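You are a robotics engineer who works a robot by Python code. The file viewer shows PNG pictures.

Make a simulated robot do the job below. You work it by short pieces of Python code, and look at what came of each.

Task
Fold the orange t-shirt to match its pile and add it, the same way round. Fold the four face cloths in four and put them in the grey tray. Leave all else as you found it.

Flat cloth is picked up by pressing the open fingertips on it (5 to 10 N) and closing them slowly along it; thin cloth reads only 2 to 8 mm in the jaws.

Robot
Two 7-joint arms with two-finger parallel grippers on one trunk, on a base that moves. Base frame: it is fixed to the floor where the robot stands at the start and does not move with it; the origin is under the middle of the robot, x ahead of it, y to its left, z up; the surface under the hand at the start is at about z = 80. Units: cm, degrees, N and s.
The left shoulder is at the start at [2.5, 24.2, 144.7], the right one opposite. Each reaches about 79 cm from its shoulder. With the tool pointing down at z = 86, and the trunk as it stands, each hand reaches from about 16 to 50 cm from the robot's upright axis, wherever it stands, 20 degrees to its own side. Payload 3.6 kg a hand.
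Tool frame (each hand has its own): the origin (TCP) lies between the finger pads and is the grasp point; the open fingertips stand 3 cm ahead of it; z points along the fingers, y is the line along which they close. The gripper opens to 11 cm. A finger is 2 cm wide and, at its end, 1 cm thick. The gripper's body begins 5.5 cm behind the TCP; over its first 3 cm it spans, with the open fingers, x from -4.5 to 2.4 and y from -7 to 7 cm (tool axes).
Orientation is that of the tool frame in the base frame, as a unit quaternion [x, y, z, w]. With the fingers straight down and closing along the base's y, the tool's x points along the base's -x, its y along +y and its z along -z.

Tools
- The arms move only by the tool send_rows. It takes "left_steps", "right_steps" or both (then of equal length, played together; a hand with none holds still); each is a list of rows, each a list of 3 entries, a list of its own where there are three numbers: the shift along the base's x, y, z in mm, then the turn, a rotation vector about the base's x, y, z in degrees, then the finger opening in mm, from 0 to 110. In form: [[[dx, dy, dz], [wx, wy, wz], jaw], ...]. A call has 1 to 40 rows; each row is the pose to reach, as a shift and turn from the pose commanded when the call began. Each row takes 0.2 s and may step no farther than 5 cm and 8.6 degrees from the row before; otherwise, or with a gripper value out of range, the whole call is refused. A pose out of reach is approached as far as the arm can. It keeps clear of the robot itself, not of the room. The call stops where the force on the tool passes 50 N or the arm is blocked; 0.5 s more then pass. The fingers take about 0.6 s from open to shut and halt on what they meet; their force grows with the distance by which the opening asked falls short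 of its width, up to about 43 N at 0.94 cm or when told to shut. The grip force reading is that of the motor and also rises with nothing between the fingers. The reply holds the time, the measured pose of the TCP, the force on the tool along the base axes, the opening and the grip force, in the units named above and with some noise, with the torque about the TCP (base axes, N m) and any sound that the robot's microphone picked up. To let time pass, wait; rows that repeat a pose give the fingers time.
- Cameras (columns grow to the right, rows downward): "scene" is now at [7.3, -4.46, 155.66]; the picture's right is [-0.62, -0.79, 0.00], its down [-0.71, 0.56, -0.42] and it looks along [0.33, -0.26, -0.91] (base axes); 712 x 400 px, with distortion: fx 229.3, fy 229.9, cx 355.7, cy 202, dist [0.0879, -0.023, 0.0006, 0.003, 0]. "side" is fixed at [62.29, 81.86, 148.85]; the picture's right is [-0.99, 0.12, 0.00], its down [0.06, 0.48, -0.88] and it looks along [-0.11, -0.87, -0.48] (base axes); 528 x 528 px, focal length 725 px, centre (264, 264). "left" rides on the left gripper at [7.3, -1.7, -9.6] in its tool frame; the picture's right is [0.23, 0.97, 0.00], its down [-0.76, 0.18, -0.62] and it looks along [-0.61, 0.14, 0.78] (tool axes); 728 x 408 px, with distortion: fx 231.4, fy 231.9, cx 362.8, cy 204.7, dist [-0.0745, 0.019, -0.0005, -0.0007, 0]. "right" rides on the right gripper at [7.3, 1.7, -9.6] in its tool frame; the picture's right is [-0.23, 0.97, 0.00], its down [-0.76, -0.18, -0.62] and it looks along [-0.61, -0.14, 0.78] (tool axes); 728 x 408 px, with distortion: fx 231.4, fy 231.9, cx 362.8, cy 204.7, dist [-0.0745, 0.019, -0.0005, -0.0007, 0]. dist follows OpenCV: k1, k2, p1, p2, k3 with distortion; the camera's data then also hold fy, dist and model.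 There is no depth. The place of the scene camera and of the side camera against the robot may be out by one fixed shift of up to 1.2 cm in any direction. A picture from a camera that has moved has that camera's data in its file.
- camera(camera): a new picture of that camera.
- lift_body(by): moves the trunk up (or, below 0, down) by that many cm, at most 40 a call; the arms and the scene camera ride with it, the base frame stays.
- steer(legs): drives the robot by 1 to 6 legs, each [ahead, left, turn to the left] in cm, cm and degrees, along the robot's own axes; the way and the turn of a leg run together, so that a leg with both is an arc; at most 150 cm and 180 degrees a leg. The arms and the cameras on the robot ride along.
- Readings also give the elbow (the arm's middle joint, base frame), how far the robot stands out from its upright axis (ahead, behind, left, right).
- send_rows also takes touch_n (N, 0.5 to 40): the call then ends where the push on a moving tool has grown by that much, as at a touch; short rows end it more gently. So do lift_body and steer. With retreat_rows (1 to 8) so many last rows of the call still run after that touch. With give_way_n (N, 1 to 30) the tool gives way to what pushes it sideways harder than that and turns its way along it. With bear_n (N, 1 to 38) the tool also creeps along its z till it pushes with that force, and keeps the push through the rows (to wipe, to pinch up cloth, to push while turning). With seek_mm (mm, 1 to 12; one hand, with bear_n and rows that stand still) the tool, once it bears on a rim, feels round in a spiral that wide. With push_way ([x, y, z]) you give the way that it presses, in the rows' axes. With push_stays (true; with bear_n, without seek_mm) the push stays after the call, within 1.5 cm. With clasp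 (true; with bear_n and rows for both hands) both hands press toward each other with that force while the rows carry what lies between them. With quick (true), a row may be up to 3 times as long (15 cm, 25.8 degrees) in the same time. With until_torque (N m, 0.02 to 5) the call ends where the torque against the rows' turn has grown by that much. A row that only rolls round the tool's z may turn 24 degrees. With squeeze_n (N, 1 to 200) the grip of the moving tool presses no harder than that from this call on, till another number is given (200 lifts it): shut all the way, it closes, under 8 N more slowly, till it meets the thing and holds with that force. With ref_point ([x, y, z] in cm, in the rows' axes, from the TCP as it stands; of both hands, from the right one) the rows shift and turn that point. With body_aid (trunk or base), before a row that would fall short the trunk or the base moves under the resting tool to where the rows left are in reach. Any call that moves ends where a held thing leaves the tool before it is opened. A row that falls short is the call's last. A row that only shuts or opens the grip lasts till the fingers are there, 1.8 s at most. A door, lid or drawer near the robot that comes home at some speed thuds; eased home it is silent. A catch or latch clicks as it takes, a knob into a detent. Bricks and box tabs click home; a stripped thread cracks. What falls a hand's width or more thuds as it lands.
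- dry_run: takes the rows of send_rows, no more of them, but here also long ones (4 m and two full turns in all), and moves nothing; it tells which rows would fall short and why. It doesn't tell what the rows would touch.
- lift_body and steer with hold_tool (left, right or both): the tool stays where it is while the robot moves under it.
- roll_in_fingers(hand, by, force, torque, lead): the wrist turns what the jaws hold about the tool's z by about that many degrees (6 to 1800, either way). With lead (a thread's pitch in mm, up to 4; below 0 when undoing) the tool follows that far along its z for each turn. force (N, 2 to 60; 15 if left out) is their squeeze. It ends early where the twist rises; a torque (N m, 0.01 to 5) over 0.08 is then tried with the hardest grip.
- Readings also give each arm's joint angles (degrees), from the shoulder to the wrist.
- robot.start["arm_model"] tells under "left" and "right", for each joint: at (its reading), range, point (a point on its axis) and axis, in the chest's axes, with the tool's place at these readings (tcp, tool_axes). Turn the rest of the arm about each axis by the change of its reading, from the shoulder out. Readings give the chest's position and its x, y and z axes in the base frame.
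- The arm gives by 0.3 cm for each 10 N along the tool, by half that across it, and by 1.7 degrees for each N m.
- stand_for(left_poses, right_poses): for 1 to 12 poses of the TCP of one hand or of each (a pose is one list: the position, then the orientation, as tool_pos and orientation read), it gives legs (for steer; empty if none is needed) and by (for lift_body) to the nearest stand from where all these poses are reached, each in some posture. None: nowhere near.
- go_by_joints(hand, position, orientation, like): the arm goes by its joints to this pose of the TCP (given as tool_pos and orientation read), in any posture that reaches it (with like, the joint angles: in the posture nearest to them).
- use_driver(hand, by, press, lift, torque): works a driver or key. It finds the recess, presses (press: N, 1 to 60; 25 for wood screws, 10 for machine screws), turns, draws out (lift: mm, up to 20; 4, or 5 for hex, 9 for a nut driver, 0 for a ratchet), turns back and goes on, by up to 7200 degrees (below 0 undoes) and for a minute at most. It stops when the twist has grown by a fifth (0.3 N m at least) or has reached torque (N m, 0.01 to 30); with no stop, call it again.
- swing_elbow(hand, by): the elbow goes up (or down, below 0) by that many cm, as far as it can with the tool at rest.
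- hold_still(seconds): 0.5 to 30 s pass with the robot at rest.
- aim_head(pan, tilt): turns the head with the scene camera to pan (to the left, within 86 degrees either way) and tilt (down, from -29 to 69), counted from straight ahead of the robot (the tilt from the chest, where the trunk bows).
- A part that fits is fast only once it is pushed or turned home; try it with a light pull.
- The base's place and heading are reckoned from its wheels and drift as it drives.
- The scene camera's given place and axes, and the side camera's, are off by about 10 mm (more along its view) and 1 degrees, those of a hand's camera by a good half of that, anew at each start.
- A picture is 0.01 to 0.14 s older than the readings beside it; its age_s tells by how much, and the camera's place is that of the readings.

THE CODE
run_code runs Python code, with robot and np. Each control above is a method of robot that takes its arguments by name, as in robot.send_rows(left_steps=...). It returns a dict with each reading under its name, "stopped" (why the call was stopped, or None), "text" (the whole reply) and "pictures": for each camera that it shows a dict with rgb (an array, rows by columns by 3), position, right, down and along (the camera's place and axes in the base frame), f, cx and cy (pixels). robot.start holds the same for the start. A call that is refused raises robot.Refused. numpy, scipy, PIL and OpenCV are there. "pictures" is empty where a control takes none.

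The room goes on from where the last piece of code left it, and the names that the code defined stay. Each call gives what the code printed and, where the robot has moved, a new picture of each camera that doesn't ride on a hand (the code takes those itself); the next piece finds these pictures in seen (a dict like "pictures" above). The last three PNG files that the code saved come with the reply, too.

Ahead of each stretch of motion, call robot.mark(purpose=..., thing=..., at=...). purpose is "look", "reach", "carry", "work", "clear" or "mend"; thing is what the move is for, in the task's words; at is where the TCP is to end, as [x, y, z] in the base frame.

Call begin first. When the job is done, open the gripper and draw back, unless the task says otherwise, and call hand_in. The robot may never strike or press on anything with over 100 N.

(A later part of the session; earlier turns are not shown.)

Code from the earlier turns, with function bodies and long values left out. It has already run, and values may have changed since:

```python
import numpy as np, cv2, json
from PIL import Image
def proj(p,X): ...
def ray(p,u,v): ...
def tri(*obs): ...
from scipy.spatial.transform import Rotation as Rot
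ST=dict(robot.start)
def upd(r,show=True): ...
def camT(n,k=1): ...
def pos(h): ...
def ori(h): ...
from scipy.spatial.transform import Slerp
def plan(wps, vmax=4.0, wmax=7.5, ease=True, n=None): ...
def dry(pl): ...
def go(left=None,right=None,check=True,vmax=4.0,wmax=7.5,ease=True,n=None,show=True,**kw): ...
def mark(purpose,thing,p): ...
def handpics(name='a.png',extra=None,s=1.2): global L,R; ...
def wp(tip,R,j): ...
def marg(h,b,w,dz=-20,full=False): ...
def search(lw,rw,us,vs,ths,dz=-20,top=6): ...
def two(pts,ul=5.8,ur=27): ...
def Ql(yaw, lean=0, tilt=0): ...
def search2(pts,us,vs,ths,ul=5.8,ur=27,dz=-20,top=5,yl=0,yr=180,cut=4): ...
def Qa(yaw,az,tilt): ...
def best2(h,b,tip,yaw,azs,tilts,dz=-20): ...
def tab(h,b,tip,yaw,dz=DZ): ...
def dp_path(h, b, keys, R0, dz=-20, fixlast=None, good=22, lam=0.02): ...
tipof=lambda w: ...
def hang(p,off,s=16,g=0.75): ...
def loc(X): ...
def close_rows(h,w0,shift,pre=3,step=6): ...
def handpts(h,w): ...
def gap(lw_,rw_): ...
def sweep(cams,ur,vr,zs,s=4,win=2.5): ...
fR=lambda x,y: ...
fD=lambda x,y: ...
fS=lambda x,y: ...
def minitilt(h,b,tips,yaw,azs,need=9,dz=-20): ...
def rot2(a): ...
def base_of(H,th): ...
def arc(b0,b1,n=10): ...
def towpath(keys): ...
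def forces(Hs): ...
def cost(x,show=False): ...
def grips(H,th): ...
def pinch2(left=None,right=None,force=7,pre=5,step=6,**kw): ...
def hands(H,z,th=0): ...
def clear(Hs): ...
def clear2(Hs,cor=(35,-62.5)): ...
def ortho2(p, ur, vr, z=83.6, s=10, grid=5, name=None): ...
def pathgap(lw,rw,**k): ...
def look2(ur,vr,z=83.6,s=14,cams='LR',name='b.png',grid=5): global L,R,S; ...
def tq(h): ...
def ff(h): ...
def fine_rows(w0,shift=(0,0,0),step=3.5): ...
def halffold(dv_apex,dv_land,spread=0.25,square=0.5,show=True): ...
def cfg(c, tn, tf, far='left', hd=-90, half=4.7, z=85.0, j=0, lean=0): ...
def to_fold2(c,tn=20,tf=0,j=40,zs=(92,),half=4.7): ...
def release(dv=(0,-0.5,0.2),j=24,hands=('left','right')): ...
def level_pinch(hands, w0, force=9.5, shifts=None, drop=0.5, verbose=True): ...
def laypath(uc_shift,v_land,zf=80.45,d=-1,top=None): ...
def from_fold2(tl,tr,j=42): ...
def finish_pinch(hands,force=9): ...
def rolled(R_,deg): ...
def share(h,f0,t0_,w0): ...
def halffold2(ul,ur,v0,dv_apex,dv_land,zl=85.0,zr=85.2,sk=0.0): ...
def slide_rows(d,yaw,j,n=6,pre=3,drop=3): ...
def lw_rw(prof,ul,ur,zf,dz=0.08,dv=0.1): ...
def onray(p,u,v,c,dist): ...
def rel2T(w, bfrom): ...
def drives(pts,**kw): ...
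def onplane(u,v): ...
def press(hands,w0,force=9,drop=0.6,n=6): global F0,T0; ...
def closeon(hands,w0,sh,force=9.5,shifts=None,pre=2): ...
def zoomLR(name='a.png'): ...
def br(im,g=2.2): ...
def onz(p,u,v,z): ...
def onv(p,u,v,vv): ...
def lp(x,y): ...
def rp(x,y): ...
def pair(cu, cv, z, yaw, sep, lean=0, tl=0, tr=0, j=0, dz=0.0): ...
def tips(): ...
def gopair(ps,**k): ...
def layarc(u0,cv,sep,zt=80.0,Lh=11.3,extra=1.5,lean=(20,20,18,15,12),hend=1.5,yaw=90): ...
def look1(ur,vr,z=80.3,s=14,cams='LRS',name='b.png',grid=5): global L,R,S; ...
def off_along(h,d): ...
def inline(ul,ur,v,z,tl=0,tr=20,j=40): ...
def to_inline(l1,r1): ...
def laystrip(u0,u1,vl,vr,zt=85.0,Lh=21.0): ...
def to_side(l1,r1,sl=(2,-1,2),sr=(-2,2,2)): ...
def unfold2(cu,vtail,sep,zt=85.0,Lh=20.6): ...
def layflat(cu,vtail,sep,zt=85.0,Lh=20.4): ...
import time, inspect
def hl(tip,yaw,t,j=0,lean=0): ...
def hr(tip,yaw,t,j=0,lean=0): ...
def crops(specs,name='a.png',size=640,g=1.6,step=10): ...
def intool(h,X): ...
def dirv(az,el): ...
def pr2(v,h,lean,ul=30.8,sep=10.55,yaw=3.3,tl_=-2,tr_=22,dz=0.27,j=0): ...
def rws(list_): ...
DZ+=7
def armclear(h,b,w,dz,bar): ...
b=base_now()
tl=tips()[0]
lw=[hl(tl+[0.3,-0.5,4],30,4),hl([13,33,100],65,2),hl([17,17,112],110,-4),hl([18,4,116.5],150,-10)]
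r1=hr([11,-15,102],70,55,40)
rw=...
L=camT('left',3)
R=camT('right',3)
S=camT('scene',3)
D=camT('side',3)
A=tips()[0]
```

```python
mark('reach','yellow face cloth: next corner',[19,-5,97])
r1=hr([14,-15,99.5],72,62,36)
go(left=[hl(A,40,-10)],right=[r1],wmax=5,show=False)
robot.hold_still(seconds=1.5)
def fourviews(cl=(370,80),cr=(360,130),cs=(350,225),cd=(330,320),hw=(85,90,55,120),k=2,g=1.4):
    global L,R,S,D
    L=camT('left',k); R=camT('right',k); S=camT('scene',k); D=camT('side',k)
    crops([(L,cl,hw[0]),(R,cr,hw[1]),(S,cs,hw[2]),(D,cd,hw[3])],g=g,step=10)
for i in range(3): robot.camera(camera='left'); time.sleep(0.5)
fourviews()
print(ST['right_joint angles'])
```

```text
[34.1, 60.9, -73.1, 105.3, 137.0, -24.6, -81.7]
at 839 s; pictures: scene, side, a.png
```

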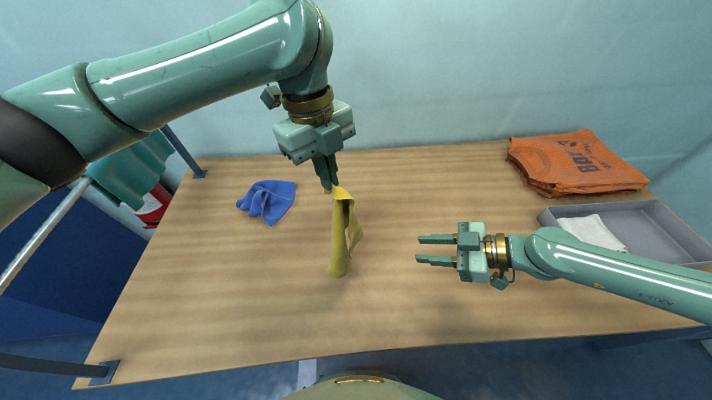

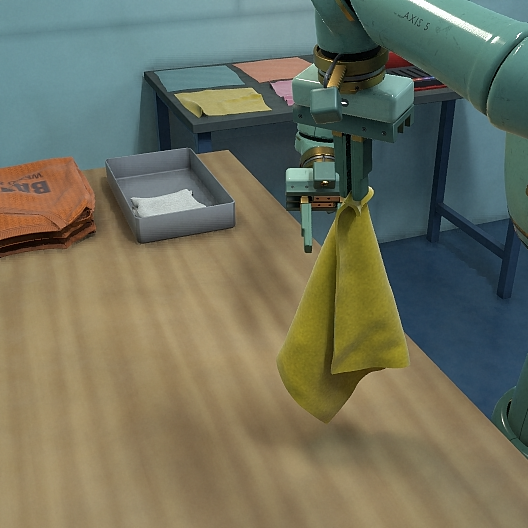

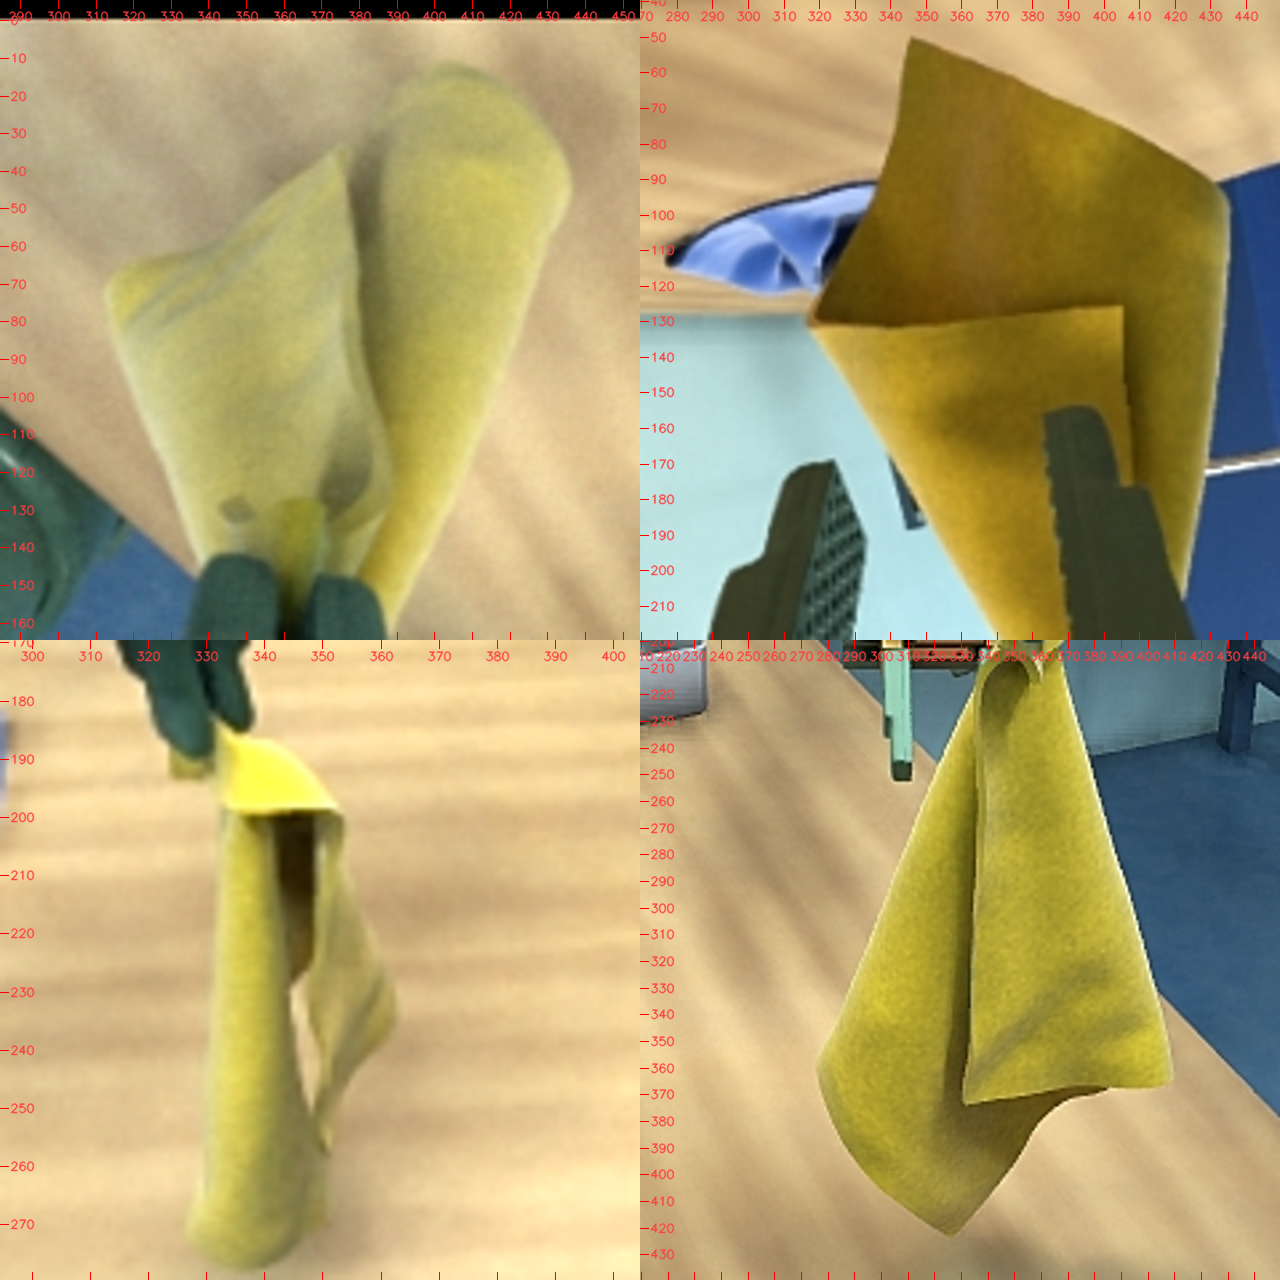

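```python
P_,e=tri((R,405,125.5),(S,351,257)); print('P',P_,e,np.linalg.norm(P_-A))
F_,e=tri((R,317,130),(S,362,232)); print('fold',F_,e)
print('C',tri((R,346,50),(S,349,270)))
print('near fold',tri((R,433,92),(S,337,277),(L,315,70)))
d=P_-F_; print(np.degrees(np.arctan2(d[1],d[0])))
print('mid hem',tri((R,370,128),(S,353,243)))
```

```text
P [ 1.35501517e+01 -6.73303954e-02  9.55373968e+01] [0.031697292187730555, 0.03169729218772528] 21.320507827259615
fold [22.83573981 -3.46965759 93.2842317 ] [0.8031674699419817, 0.8031674699420045]
C (array([17.03482375,  0.22146599, 83.9874206 ]), [2.0702984020914106, 2.070298402091403])
near fold (array([10.05322131,  4.54031879, 91.62274559]), [0.14786429726588507, 1.0543274857943812, 1.0323356997864024])
159.87668881265935
mid hem (array([17.80894486, -0.58643411, 94.76905171]), [0.01226263933201564, 0.012262639331999692])
at 839 s; pictures: none, as the robot has not moved
```

```python
rot=Rot.from_euler('z',65,degrees=True); Pp=A+rot.apply(P_-A); yawR=58; fR=dirv(yawR,0); print(Pp)
r1=hr(Pp-fR*5.5+[0,0,3.4],yawR,70,36); l1=hl(A,105,-10)
print(marg('right',b,r1,DZ),pathgap([l1],[r1]))
mark('reach','yellow face cloth: next corner',r1[0])
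go(left=[l1],right=[r1],wmax=4.5,show=False)
robot.hold_still(seconds=1.0)
for i in range(3): robot.camera(camera='left'); time.sleep(0.6)
fourviews(cr=(360,140),hw=(85,70,50,120),k=2)
print(ST['right_joint angles'],[np.round(proj(p,Pp),1) for p in (L,R,S)])
```

```text
[19.66982624 -1.68612668 95.5373968 ]
38.160159370625934 19.1
[34.1, 47.6, -80.0, 105.1, 123.8, 5.5, -82.3] [array([360.7, 101. ]), array([353.2, 124. ]), array([357.1, 235.3])]
at 846 s; pictures: scene, side, a.png
```

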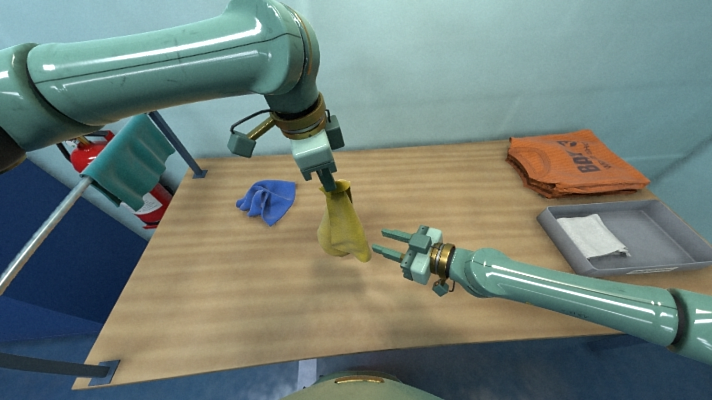

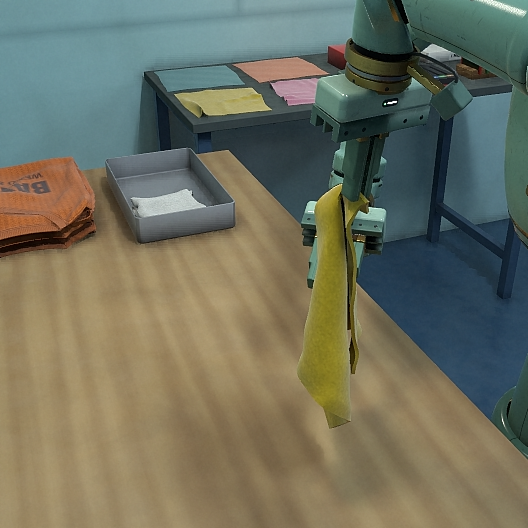

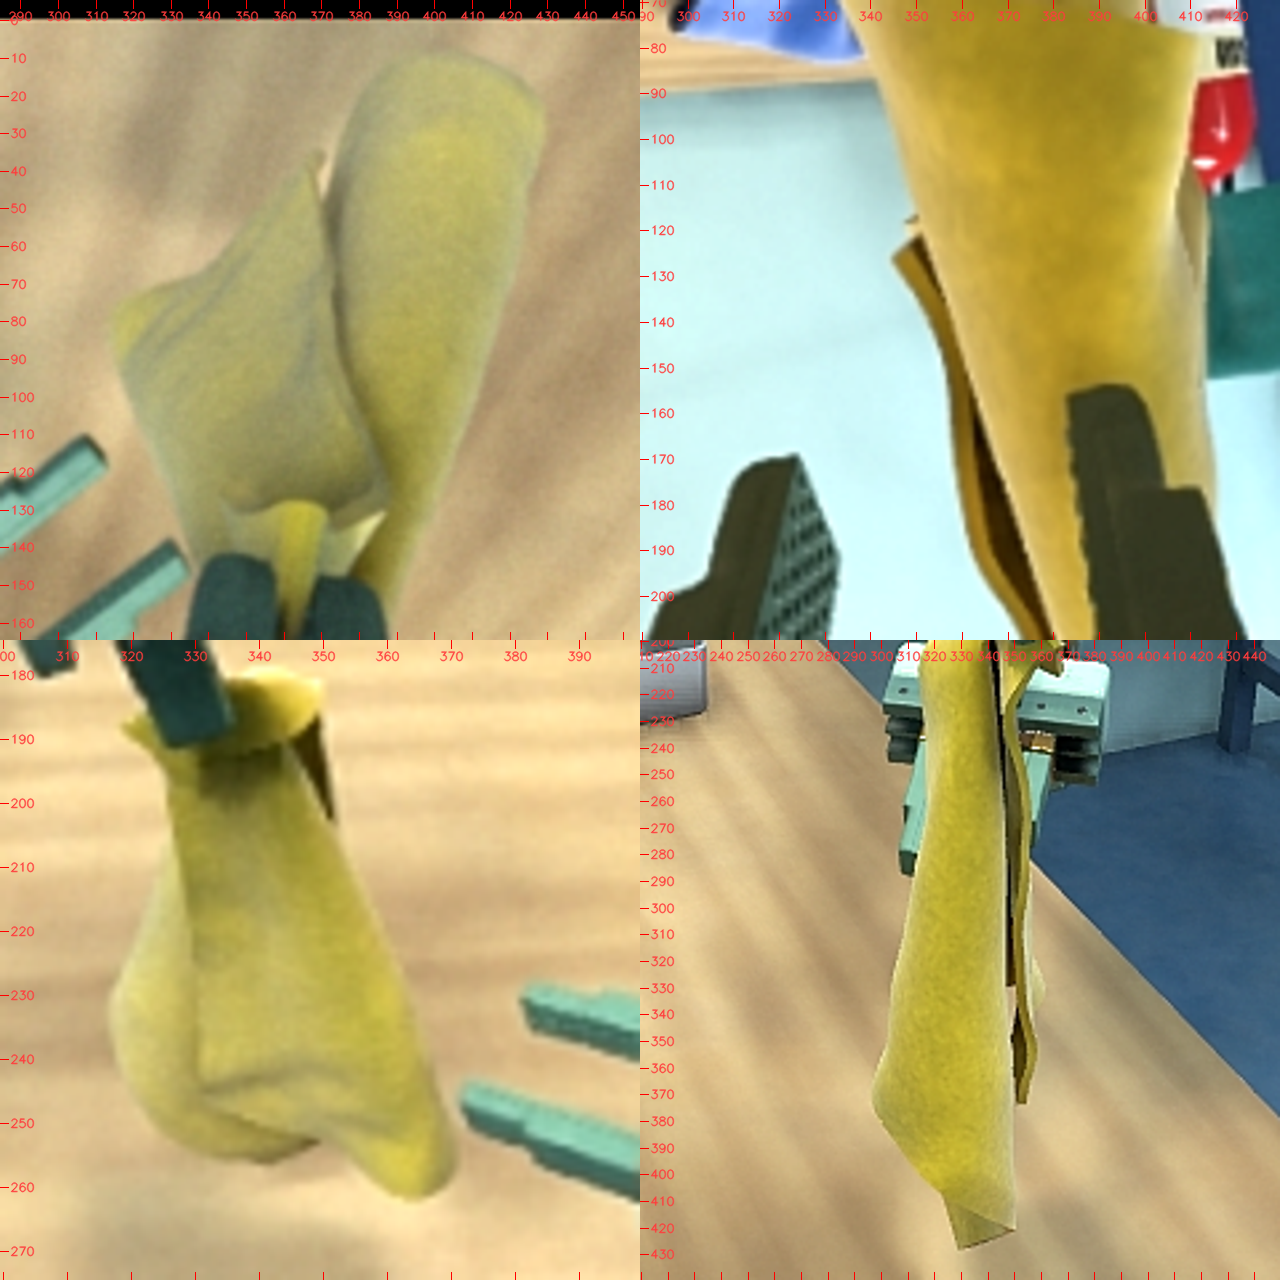

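```python
fourviews(cl=(345,90),cr=(360,140),cs=(350,230),hw=(60,60,45,120),k=3)
print('pred',intool('right',Pp))
w=ray(R,345,126)
for dd in (15,16,17,18,19,20,21): X=R['position']+w*dd; print(dd,np.round(X,1),intool('right',X),round(np.linalg.norm(X-A),1))
```

```text
pred [ 1.27 -0.05  9.3 ]
15 [16.6 -6.4 95.7] [3.06 0.05 3.95] 22.8
16 [17.3 -5.7 95.7] [ 2.74 -0.1   4.89] 22.5
17 [17.9 -4.9 95.6] [ 2.43 -0.24  5.83] 22.2
18 [18.6 -4.1 95.6] [ 2.12 -0.38  6.76] 22.0
19 [19.2 -3.4 95.6] [ 1.8  -0.53  7.7 ] 21.7
20 [19.8 -2.6 95.6] [ 1.49 -0.67  8.64] 21.6
21 [20.5 -1.8 95.5] [ 1.18 -0.82  9.58] 21.5
at 846 s; pictures: a.png
```

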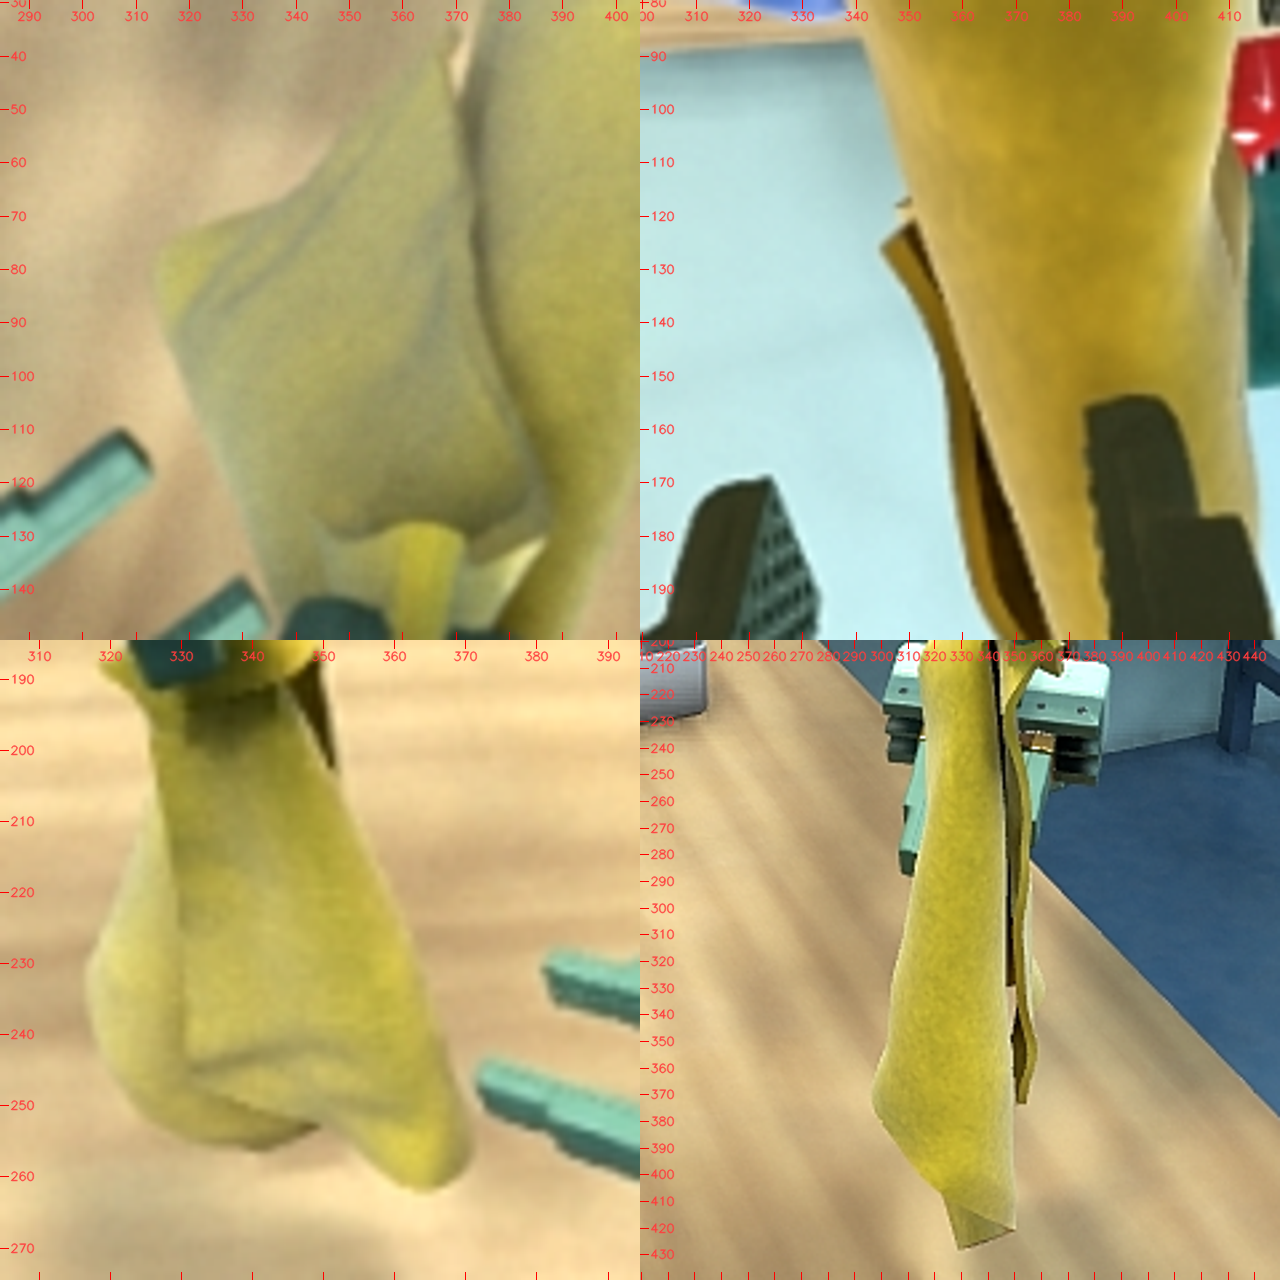

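```python
X,e=tri((S,370,256),(L,315,78)); print('fold bottom',np.round(X,1),e,intool('right',X))
for f in (0.1,0.2): Y=X+(A+[0,-2,-1]-X)*f; print(np.round(Y,1),intool('right',Y),np.round(proj(R,Y),0))
X,e=tri((S,351.5,200),(R,372,200)); print('edge high',np.round(X,1),e,intool('right',X))
for uv in [(352,120),(358,145),(345,95)]:
    w=ray(R,*uv); print(uv,[tuple(intool('right',R['position']+w*dd)) for dd in (17,19,21,23)])
for uv in [(346,127),(356,148),(360,175)]:
    w=ray(R,*uv); print('P edge',uv,[tuple(intool('right',R['position']+w*dd)) for dd in (20,21,22,23)])
```

```text
fold bottom [13.8 -3.9 93.6] [1.354160704758275, 1.3541607047582713] [4.76 3.82 5.33]
[14.2 -3.3 95.7] [2.51 3.77 5.26] [403. 114.]
[14.6 -2.7 97.9] [0.25 3.71 5.19] [407. 146.]
edge high [ 23.    0.7 104.5] [1.5606592500364302, 1.5606592500364307] [-8.43 -1.68  9.82]
(352, 120) [(np.float64(2.67), np.float64(0.33), np.float64(5.98)), (np.float64(2.07), np.float64(0.1), np.float64(7.88)), (np.float64(1.48), np.float64(-0.12), np.float64(9.77)), (np.float64(0.88), np.float64(-0.34), np.float64(11.67))]
(358, 145) [(np.float64(1.03), np.float64(0.35), np.float64(5.37)), (np.float64(0.24), np.float64(0.13), np.float64(7.2)), (np.float64(-0.55), np.float64(-0.09), np.float64(9.02)), (np.float64(-1.34), np.float64(-0.31), np.float64(10.84))]
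(345, 95) [(np.float64(4.29), np.float64(0.26), np.float64(6.39)), (np.float64(3.88), np.float64(0.03), np.float64(8.34)), (np.float64(3.47), np.float64(-0.2), np.float64(10.28)), (np.float64(3.07), np.float64(-0.43), np.float64(12.23))]
P edge (346, 127) [(np.float64(1.4), np.float64(-0.61), np.float64(8.62)), (np.float64(1.08), np.float64(-0.76), np.float64(9.56)), (np.float64(0.76), np.float64(-0.9), np.float64(10.49)), (np.float64(0.45), np.float64(-1.04), np.float64(11.43))]
P edge (356, 148) [(np.float64(-0.33), np.float64(-0.2), np.float64(8.0)), (np.float64(-0.73), np.float64(-0.32), np.float64(8.91)), (np.float64(-1.14), np.float64(-0.44), np.float64(9.82)), (np.float64(-1.54), np.float64(-0.56), np.float64(10.72))]
P edge (360, 175) [(np.float64(-2.35), np.float64(-0.35), np.float64(6.94)), (np.float64(-2.85), np.float64(-0.48), np.float64(7.79)), (np.float64(-3.36), np.float64(-0.6), np.float64(8.65)), (np.float64(-3.86), np.float64(-0.73), np.float64(9.5))]
at 846 s; pictures: none, as the robot has not moved
```

```python
Rr=ori('right'); p0=pos('right').copy()
go(right=[(p0+Rr.apply([-0.1,-2.3,2.2]),Rr,28),(p0+Rr.apply([-0.1,-2.3,4.4]),Rr,26),(p0+Rr.apply([-0.1,-1.0,5.1]),Rr,26)],vmax=1.6,show=False)
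time.sleep(1.0)
fourviews(cl=(345,100),cr=(360,150),cs=(355,230),hw=(60,60,45,120),k=2)
```

```text
at 849 s; pictures: scene, side, a.png
```

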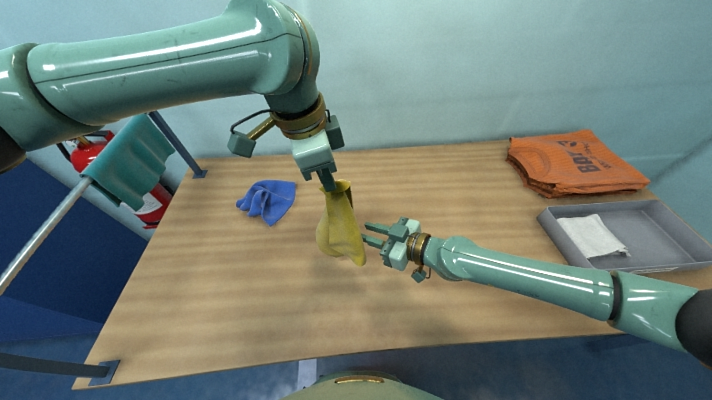

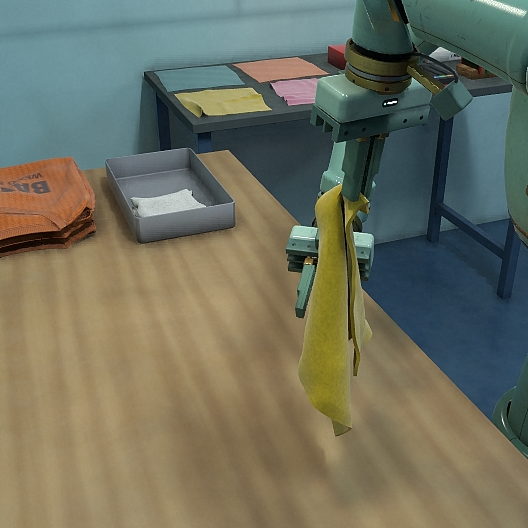

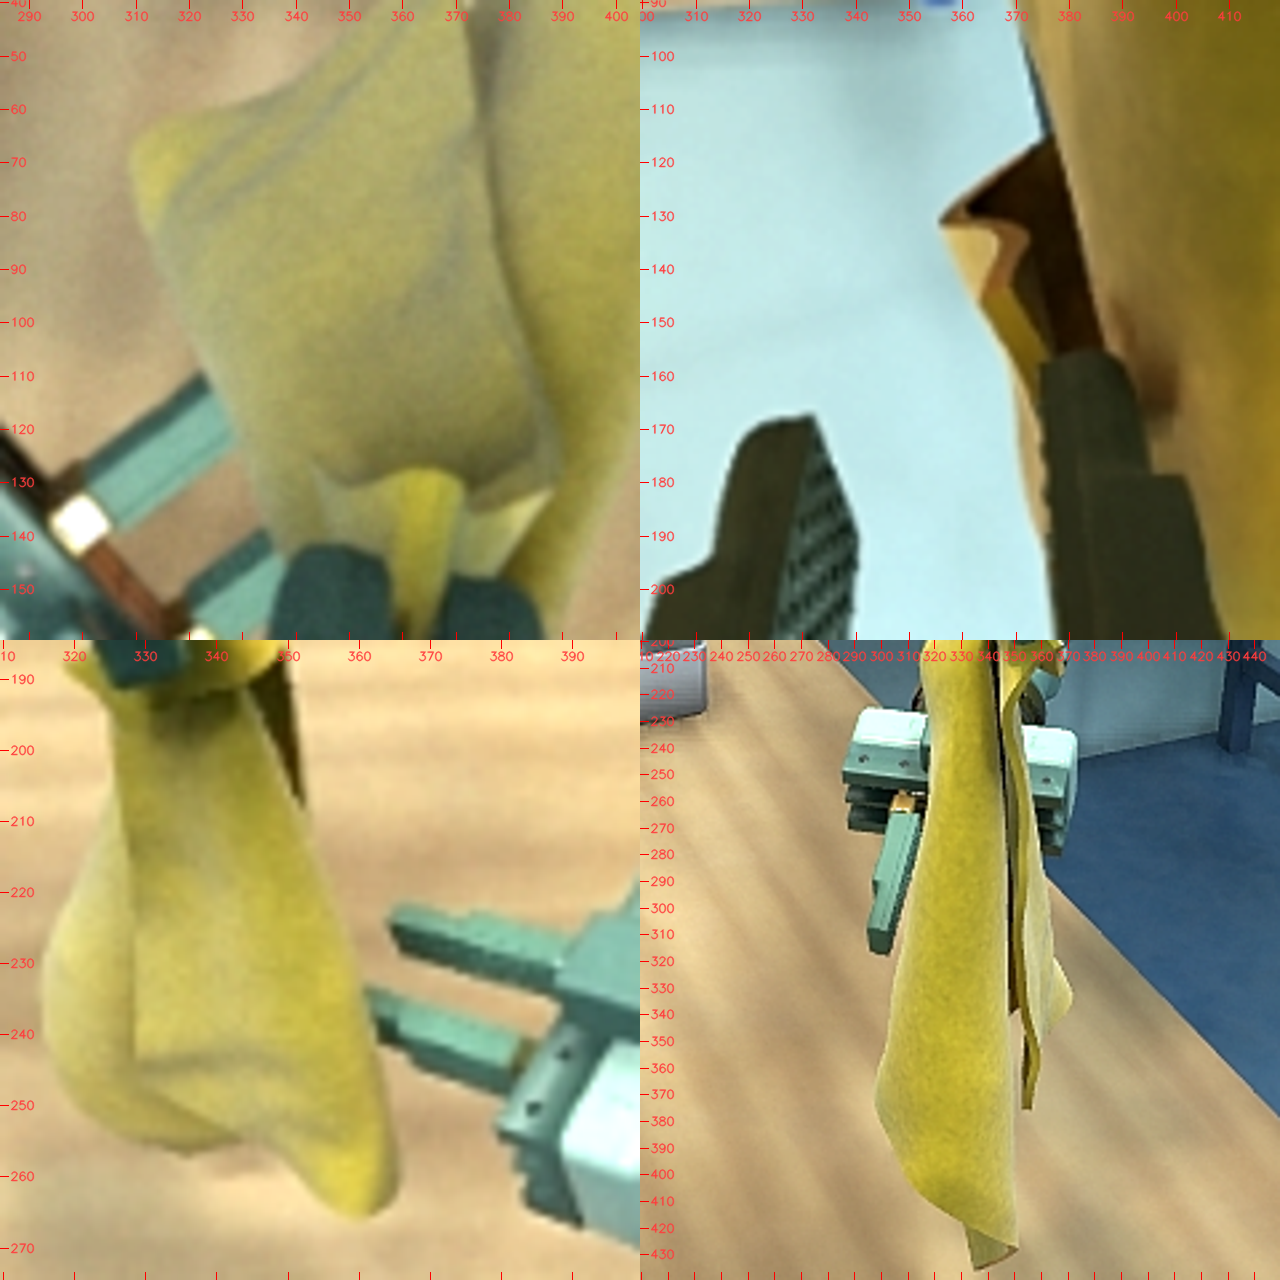

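```python
for uv in [(365,146),(374,162),(357,131),(370,134)]:
    w=ray(R,*uv); print(uv,[tuple(float(x) for x in intool('right',R['position']+w*dd)) for dd in (15,16,17,18,19)])
print(intool('right',Pp), [round(np.linalg.norm(R['position']+ray(R,365,146)*dd-A),1) for dd in (15,16,17,18,19)])
print([np.round(proj(R,pos('right')+Rr.apply([x,y,3])),0) for x in (1,-1) for y in (-1.3,1.3)])
```

```text
(365, 146) [(1.67, 0.98, 3.54), (1.26, 0.9, 4.45), (0.86, 0.82, 5.36), (0.45, 0.73, 6.27), (0.05, 0.65, 7.19)]
(374, 162) [(0.67, 1.33, 3.08), (0.2, 1.27, 3.96), (-0.27, 1.21, 4.84), (-0.74, 1.16, 5.72), (-1.21, 1.1, 6.6)]
(357, 131) [(2.6, 0.7, 3.9), (2.26, 0.59, 4.83), (1.92, 0.49, 5.76), (1.57, 0.39, 6.7), (1.23, 0.29, 7.63)]
(370, 134) [(2.25, 1.44, 3.82), (1.89, 1.39, 4.75), (1.52, 1.34, 5.68), (1.15, 1.29, 6.61), (0.78, 1.24, 7.54)]
[1.45 0.93 4.19] [np.float64(21.4), np.float64(21.2), np.float64(21.0), np.float64(20.9), np.float64(20.8)]
[array([333., 167.]), array([373., 158.]), array([342., 192.]), array([379., 184.])]
at 849 s; pictures: none, as the robot has not moved
```

```python
p1=pos('right').copy()
go(right=[(p1+Rr.apply([0,1.1,0.3]),Rr,28)],n=2,ease=False,show=False)
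time.sleep(0.6)
fourviews(cl=(345,100),cr=(360,150),cs=(355,230),hw=(60,60,45,120),k=2)
```

```text
at 851 s; pictures: scene, side, a.png
```

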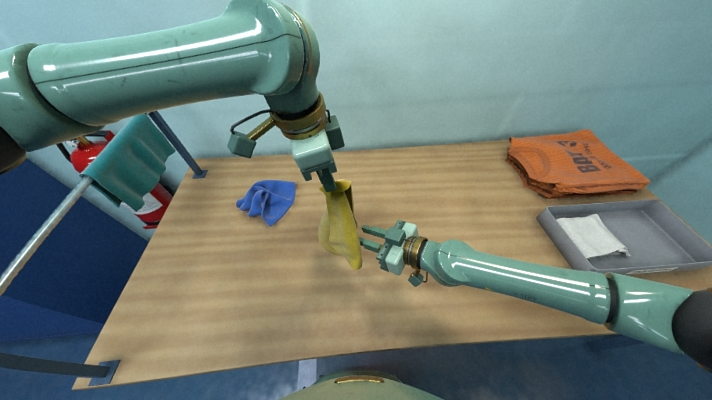

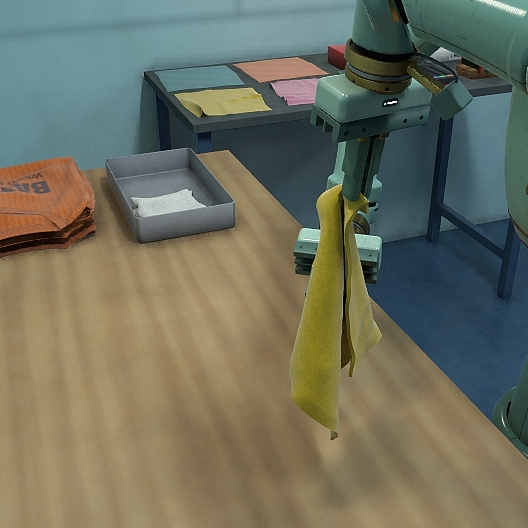

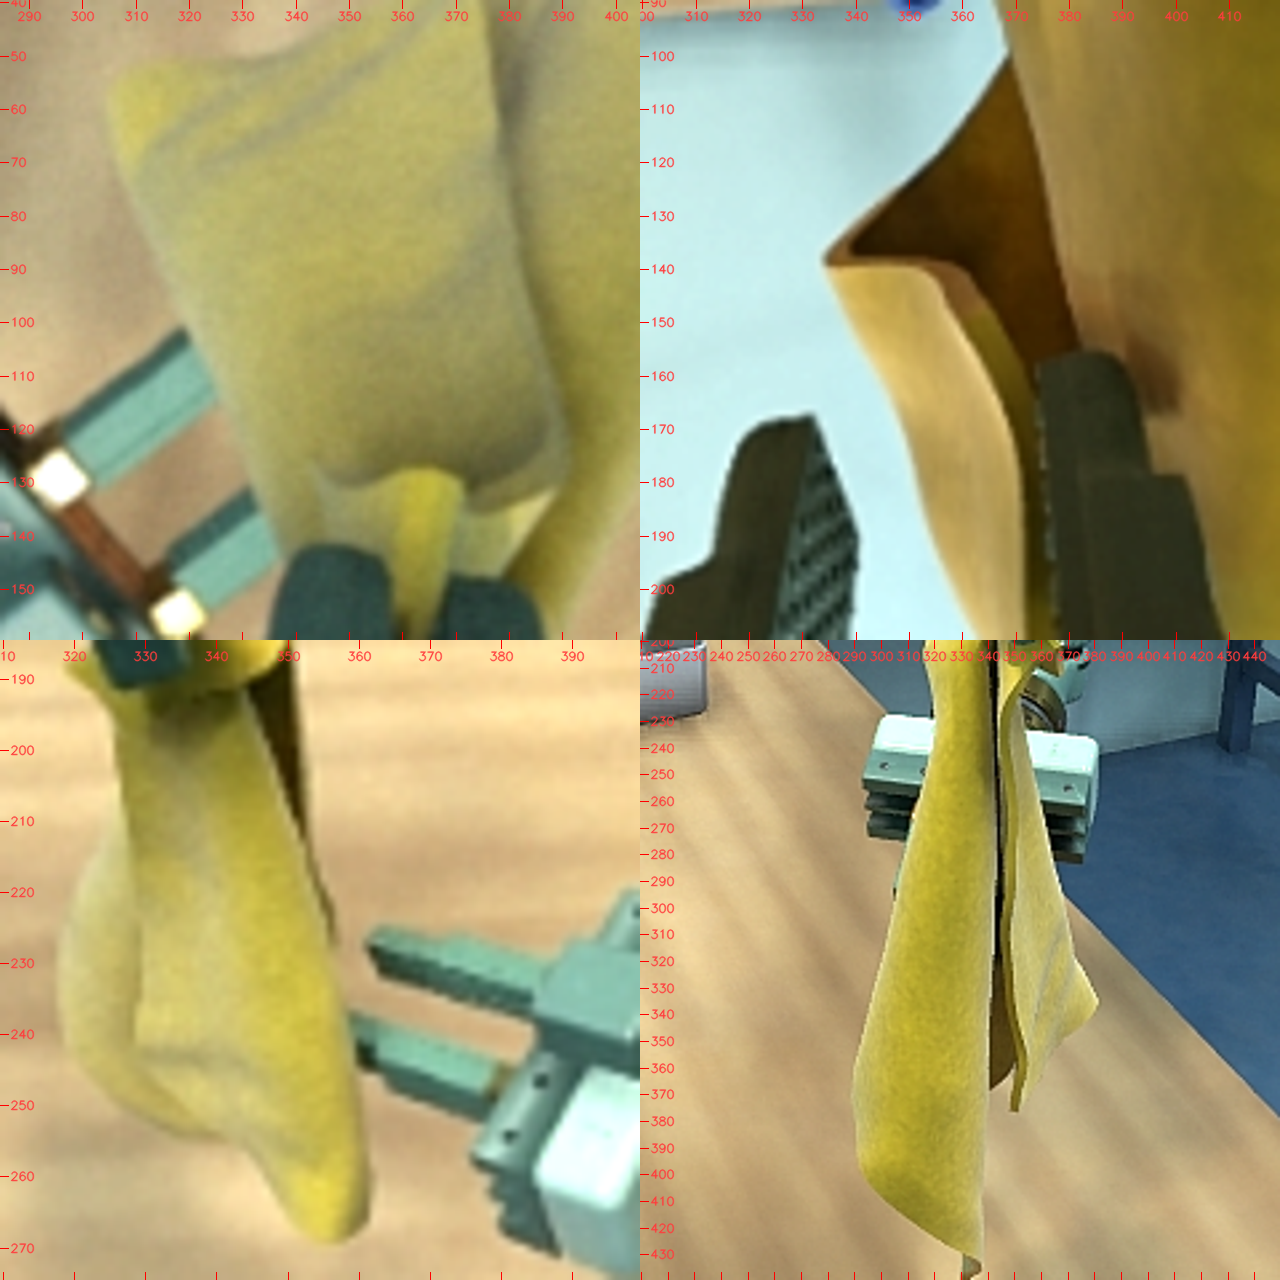

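```python
def match(pa,uva,pb,poly):
    poly=np.array(poly,float); best=None
    for i in range(len(poly)-1):
        for f in np.linspace(0,1,30):
            q=poly[i]*(1-f)+poly[i+1]*f; X,e=tri((pa,*uva),(pb,*q))
            if best is None or e[0]<best[1]: best=(X,e[0],q)
    return best
for uv in [(362,149),(369,165),(373,190)]:
    X,e,q=match(R,uv,S,[(351,200),(353,212),(356,227),(358,240)]); print(uv,np.round(X,1),round(e,2),q.round(1),intool('right',X))
print(intool('right',tri((S,362,226),(R,333,167))[0]))
```

```text
(362, 149) [18.4 -1.9 95.5] 0.01 [357.9 239.6] [1.66 0.77 3.15]
(369, 165) [18.2 -1.8 96.6] 0.02 [357.7 238.2] [0.68 0.98 2.75]
(373, 190) [18.4 -1.6 98.3] 0.01 [357.1 234.2] [-1.01  0.88  2.41]
[ 0.31 -2.1   3.67]
at 851 s; pictures: none, as the robot has not moved
```

```python
t0=tips()[1]; R2=Rot.from_euler('z',-8,degrees=True)*Rr
go(right=[wp(t0+Rr.apply([0.1,0.45,0.6]),Rr,28),wp(t0+Rr.apply([0.15,0.2,2.9]),R2,28)],n=4,ease=False,show=False)
fourviews(cl=(345,100),cr=(360,160),cs=(355,230),hw=(60,60,45,120),k=1)
```

```text
at 854 s; pictures: scene, side, a.png
```

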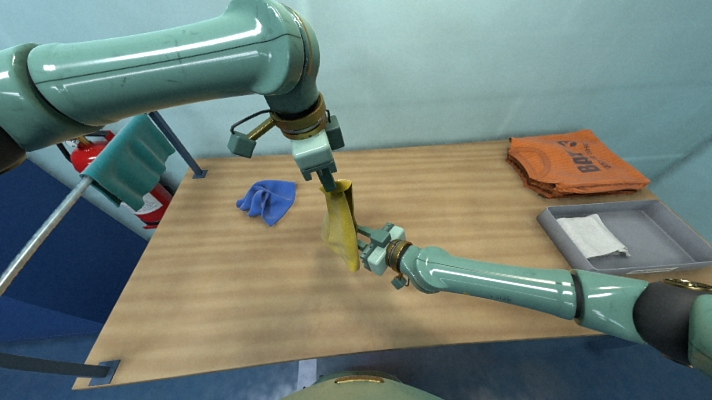

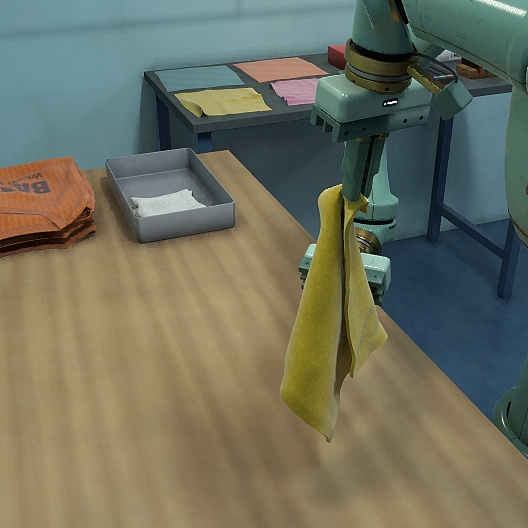

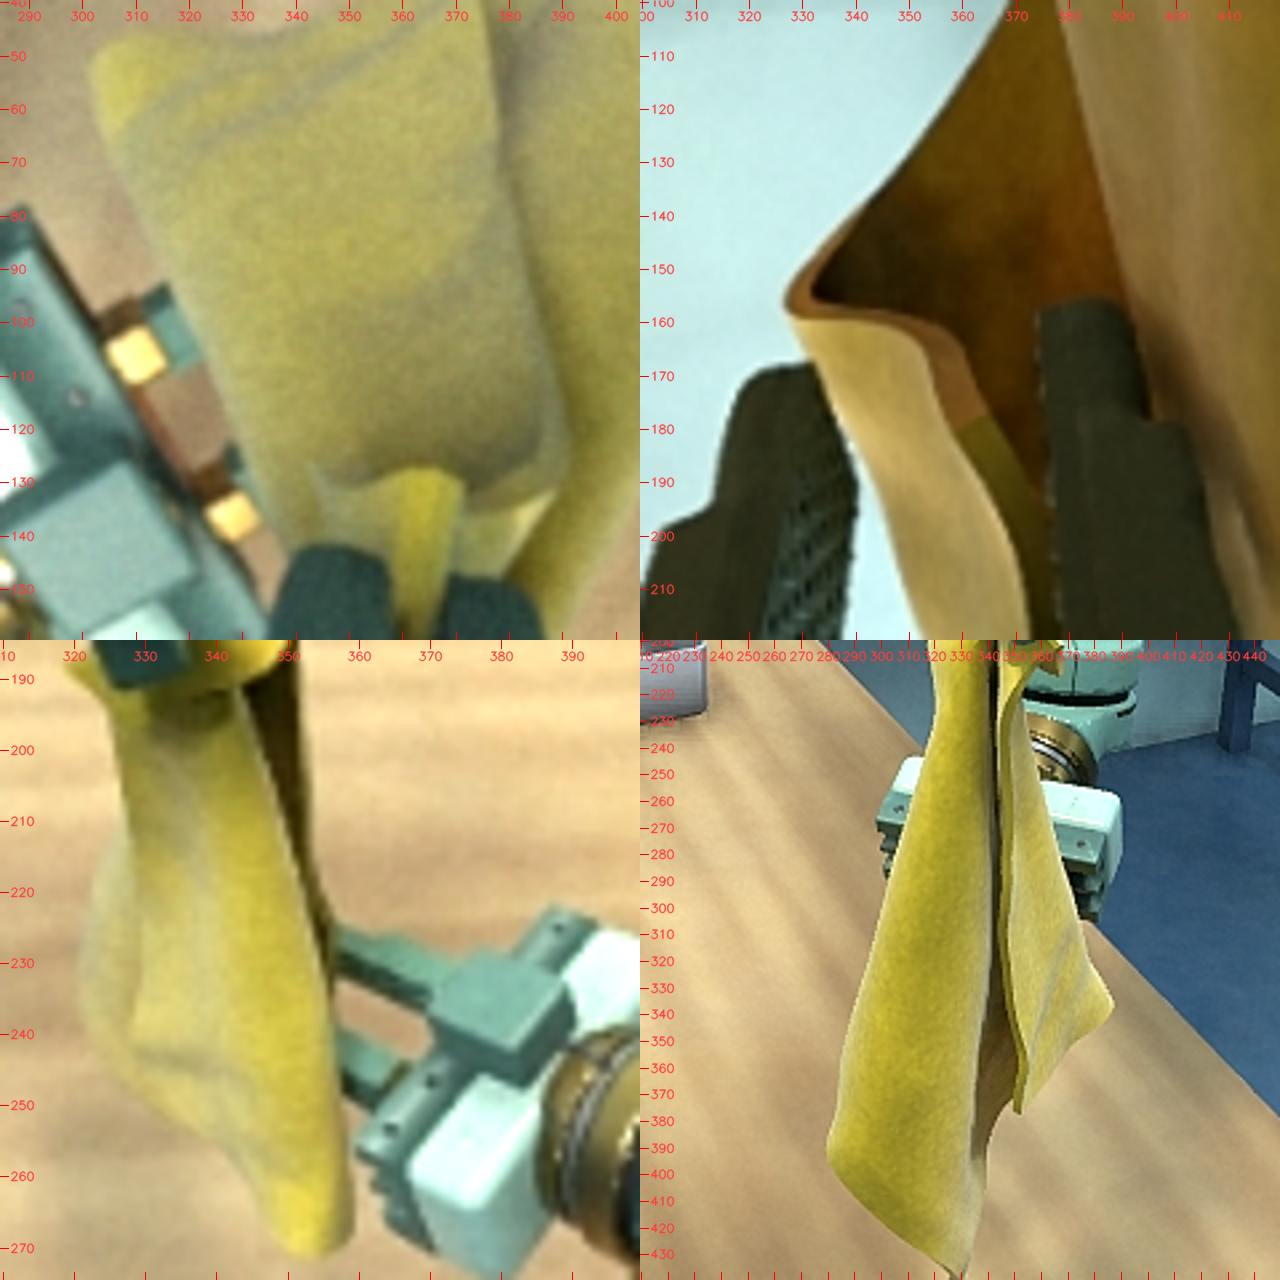

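```python
Rr=ori('right')
go(right=[(pos('right')+Rr.apply([0,0.1,0.3]),Rr,0)],n=4,ease=False,show=False)
print(ST['right_grip_width'],ST['right_grip_force'])
tl,tr=tips(); print(tl,tr,np.linalg.norm(tl-tr))
R=camT('right'); Image.fromarray(br(R['rgb'][90:260,280:450],1.5)).resize((680,680),Image.BICUBIC).save('a.png')
```

```text
0.28 43.2
[ 17.88164835   3.94008439 115.97302089] [20.68040741  0.75477833 95.88492139] 20.530732293550347
at 857 s; pictures: scene, side, a.png
```

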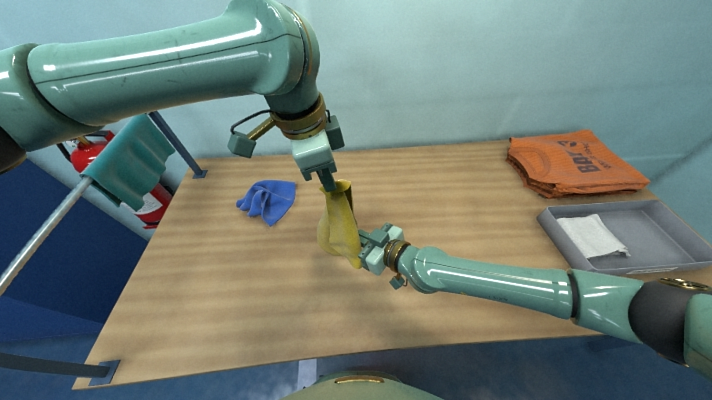

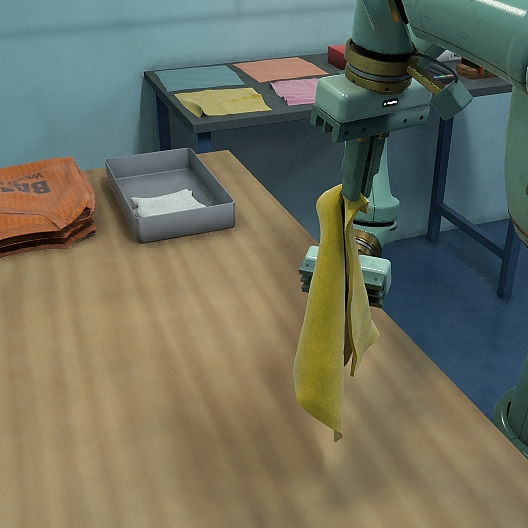

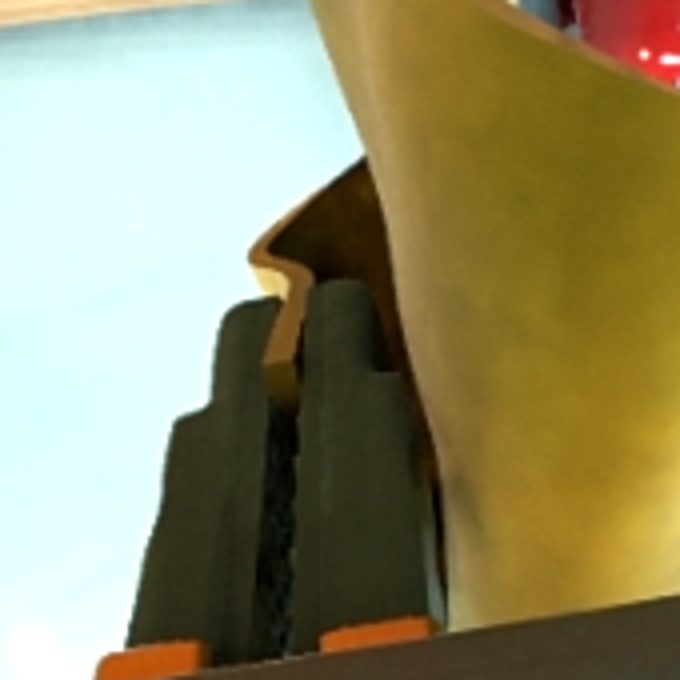

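```python
lE=hl([9.5,10.4,114.5],90,2); rE=hr([9.5,-12.2,116.3],90,-10); tE=tipof(lE)
a1=tl+0.3*(tE-tl); a2=tl+0.65*(tE-tl)
lw=[hl(a1,100,-6),hl(a2,94,-2),lE]; rw=[hr(a1+20*dirv(-85,-52),66,46),hr(a2+20.8*dirv(-90,-22),80,18),rE]
pl=plan({'left':lw,'right':rw},wmax=6.5); print(len(pl['left']),pathgap(lw,rw),np.round([np.linalg.norm(tipof(a)-tipof(c)) for a,c in zip(pl['left'],pl['right'])],1))
print([round(marg('right',b,w,DZ)) for w in rw])
mark('work','yellow face cloth: spread it by two corners',rE[0])
go(left=lw,right=rw,wmax=6.5,vmax=3.2,show=False)
upd(robot.lift_body(by=-7)); DZ-=7
time.sleep(1.5)
handpics()
```

```text
16 3.8 [20.4 20.2 20.1 20.  20.  20.  20.2 20.4 20.6 20.8 20.8 21.1 21.4 21.9
 22.4 22.7]
[32, 21, 22]
Traceback (most recent call last):
  File "code281", line 7, in <module>
    go(left=lw,right=rw,wmax=6.5,vmax=3.2,show=False)
    ~~^^^^^^^^^^^^^^^^^^^^^^^^^^^^^^^^^^^^^^^^^^^^^^^
  File "code10", line 76, in go
    if 'every row is in reach' not in t: raise RuntimeError(t)
                                         ^^^^^^^^^^^^^^^^^^^^^
RuntimeError: right hand would fall short: row 7, 8, 9, 10, 11, 12, 13, 14, 15, 16 (row 7: joint 3, 5 at its end (1 is at the shoulder); short by 1.1 cm and 4.0 degrees; another posture of the arm reaches the last pose; with body_aid the robot looks for a place from which the rows are in reach)
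at 857 s; pictures: scene, side
```

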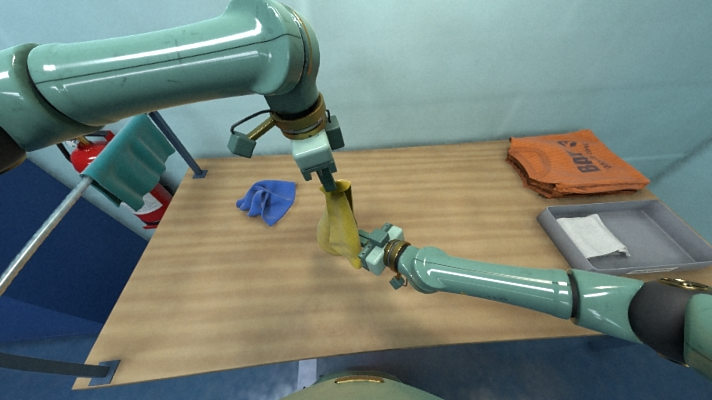

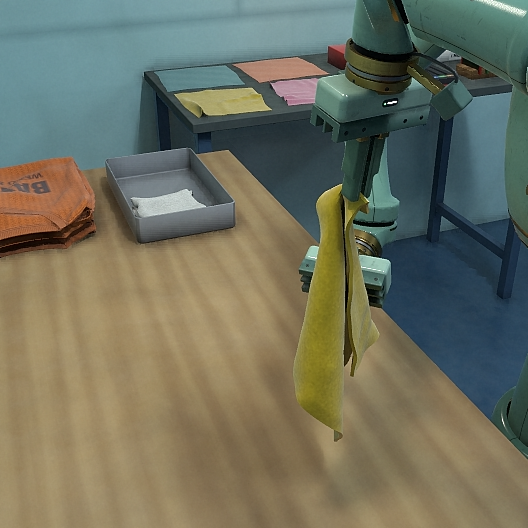

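```python
print(ST['right_joint angles'])
ok=[]
for y1,t1,e1,y2,t2 in [(72,62,-60,85,28),(80,62,-55,88,25),(85,60,-52,90,25),(70,68,-65,85,35),(60,55,-55,75,22),(55,45,-52,70,15),(90,65,-55,95,30)]:
    rw=[hr(a1+20*dirv(-85,e1),y1,t1),hr(a2+20.8*dirv(-90,-25),y2,t2),rE]
    pl=plan({'left':lw,'right':rw},wmax=6.5,vmax=3.2); t=dry(pl); print((y1,t1,e1,y2,t2),len(pl['left']),t[:150])
```

```text
[39.3, 31.5, -87.8, 92.8, 128.0, 21.3, -90.0]
(72, 62, -60, 85, 28) 18 every row is in reach
(80, 62, -55, 88, 25) 18 every row is in reach
(85, 60, -52, 90, 25) 19 every row is in reach
(70, 68, -65, 85, 35) 18 every row is in reach
(60, 55, -55, 75, 22) 16 right hand would fall short: row 7, 8, 9, 10, 11, 12, 13, 14, 15, 16 (row 7: joint 3, 5 at its end (1 is at the shoulder); short by 1.5 cm and 6.0 deg
(55, 45, -52, 70, 15) 16 right hand would fall short: row 6, 7, 8, 9, 10, 11, 12, 13, 14, 15, 16 (row 6: joint 3, 5 at its end (1 is at the shoulder); short by 0.7 cm and 3.0 
(90, 65, -55, 95, 30) 20 every row is in reach
at 857 s; pictures: scene, side
```

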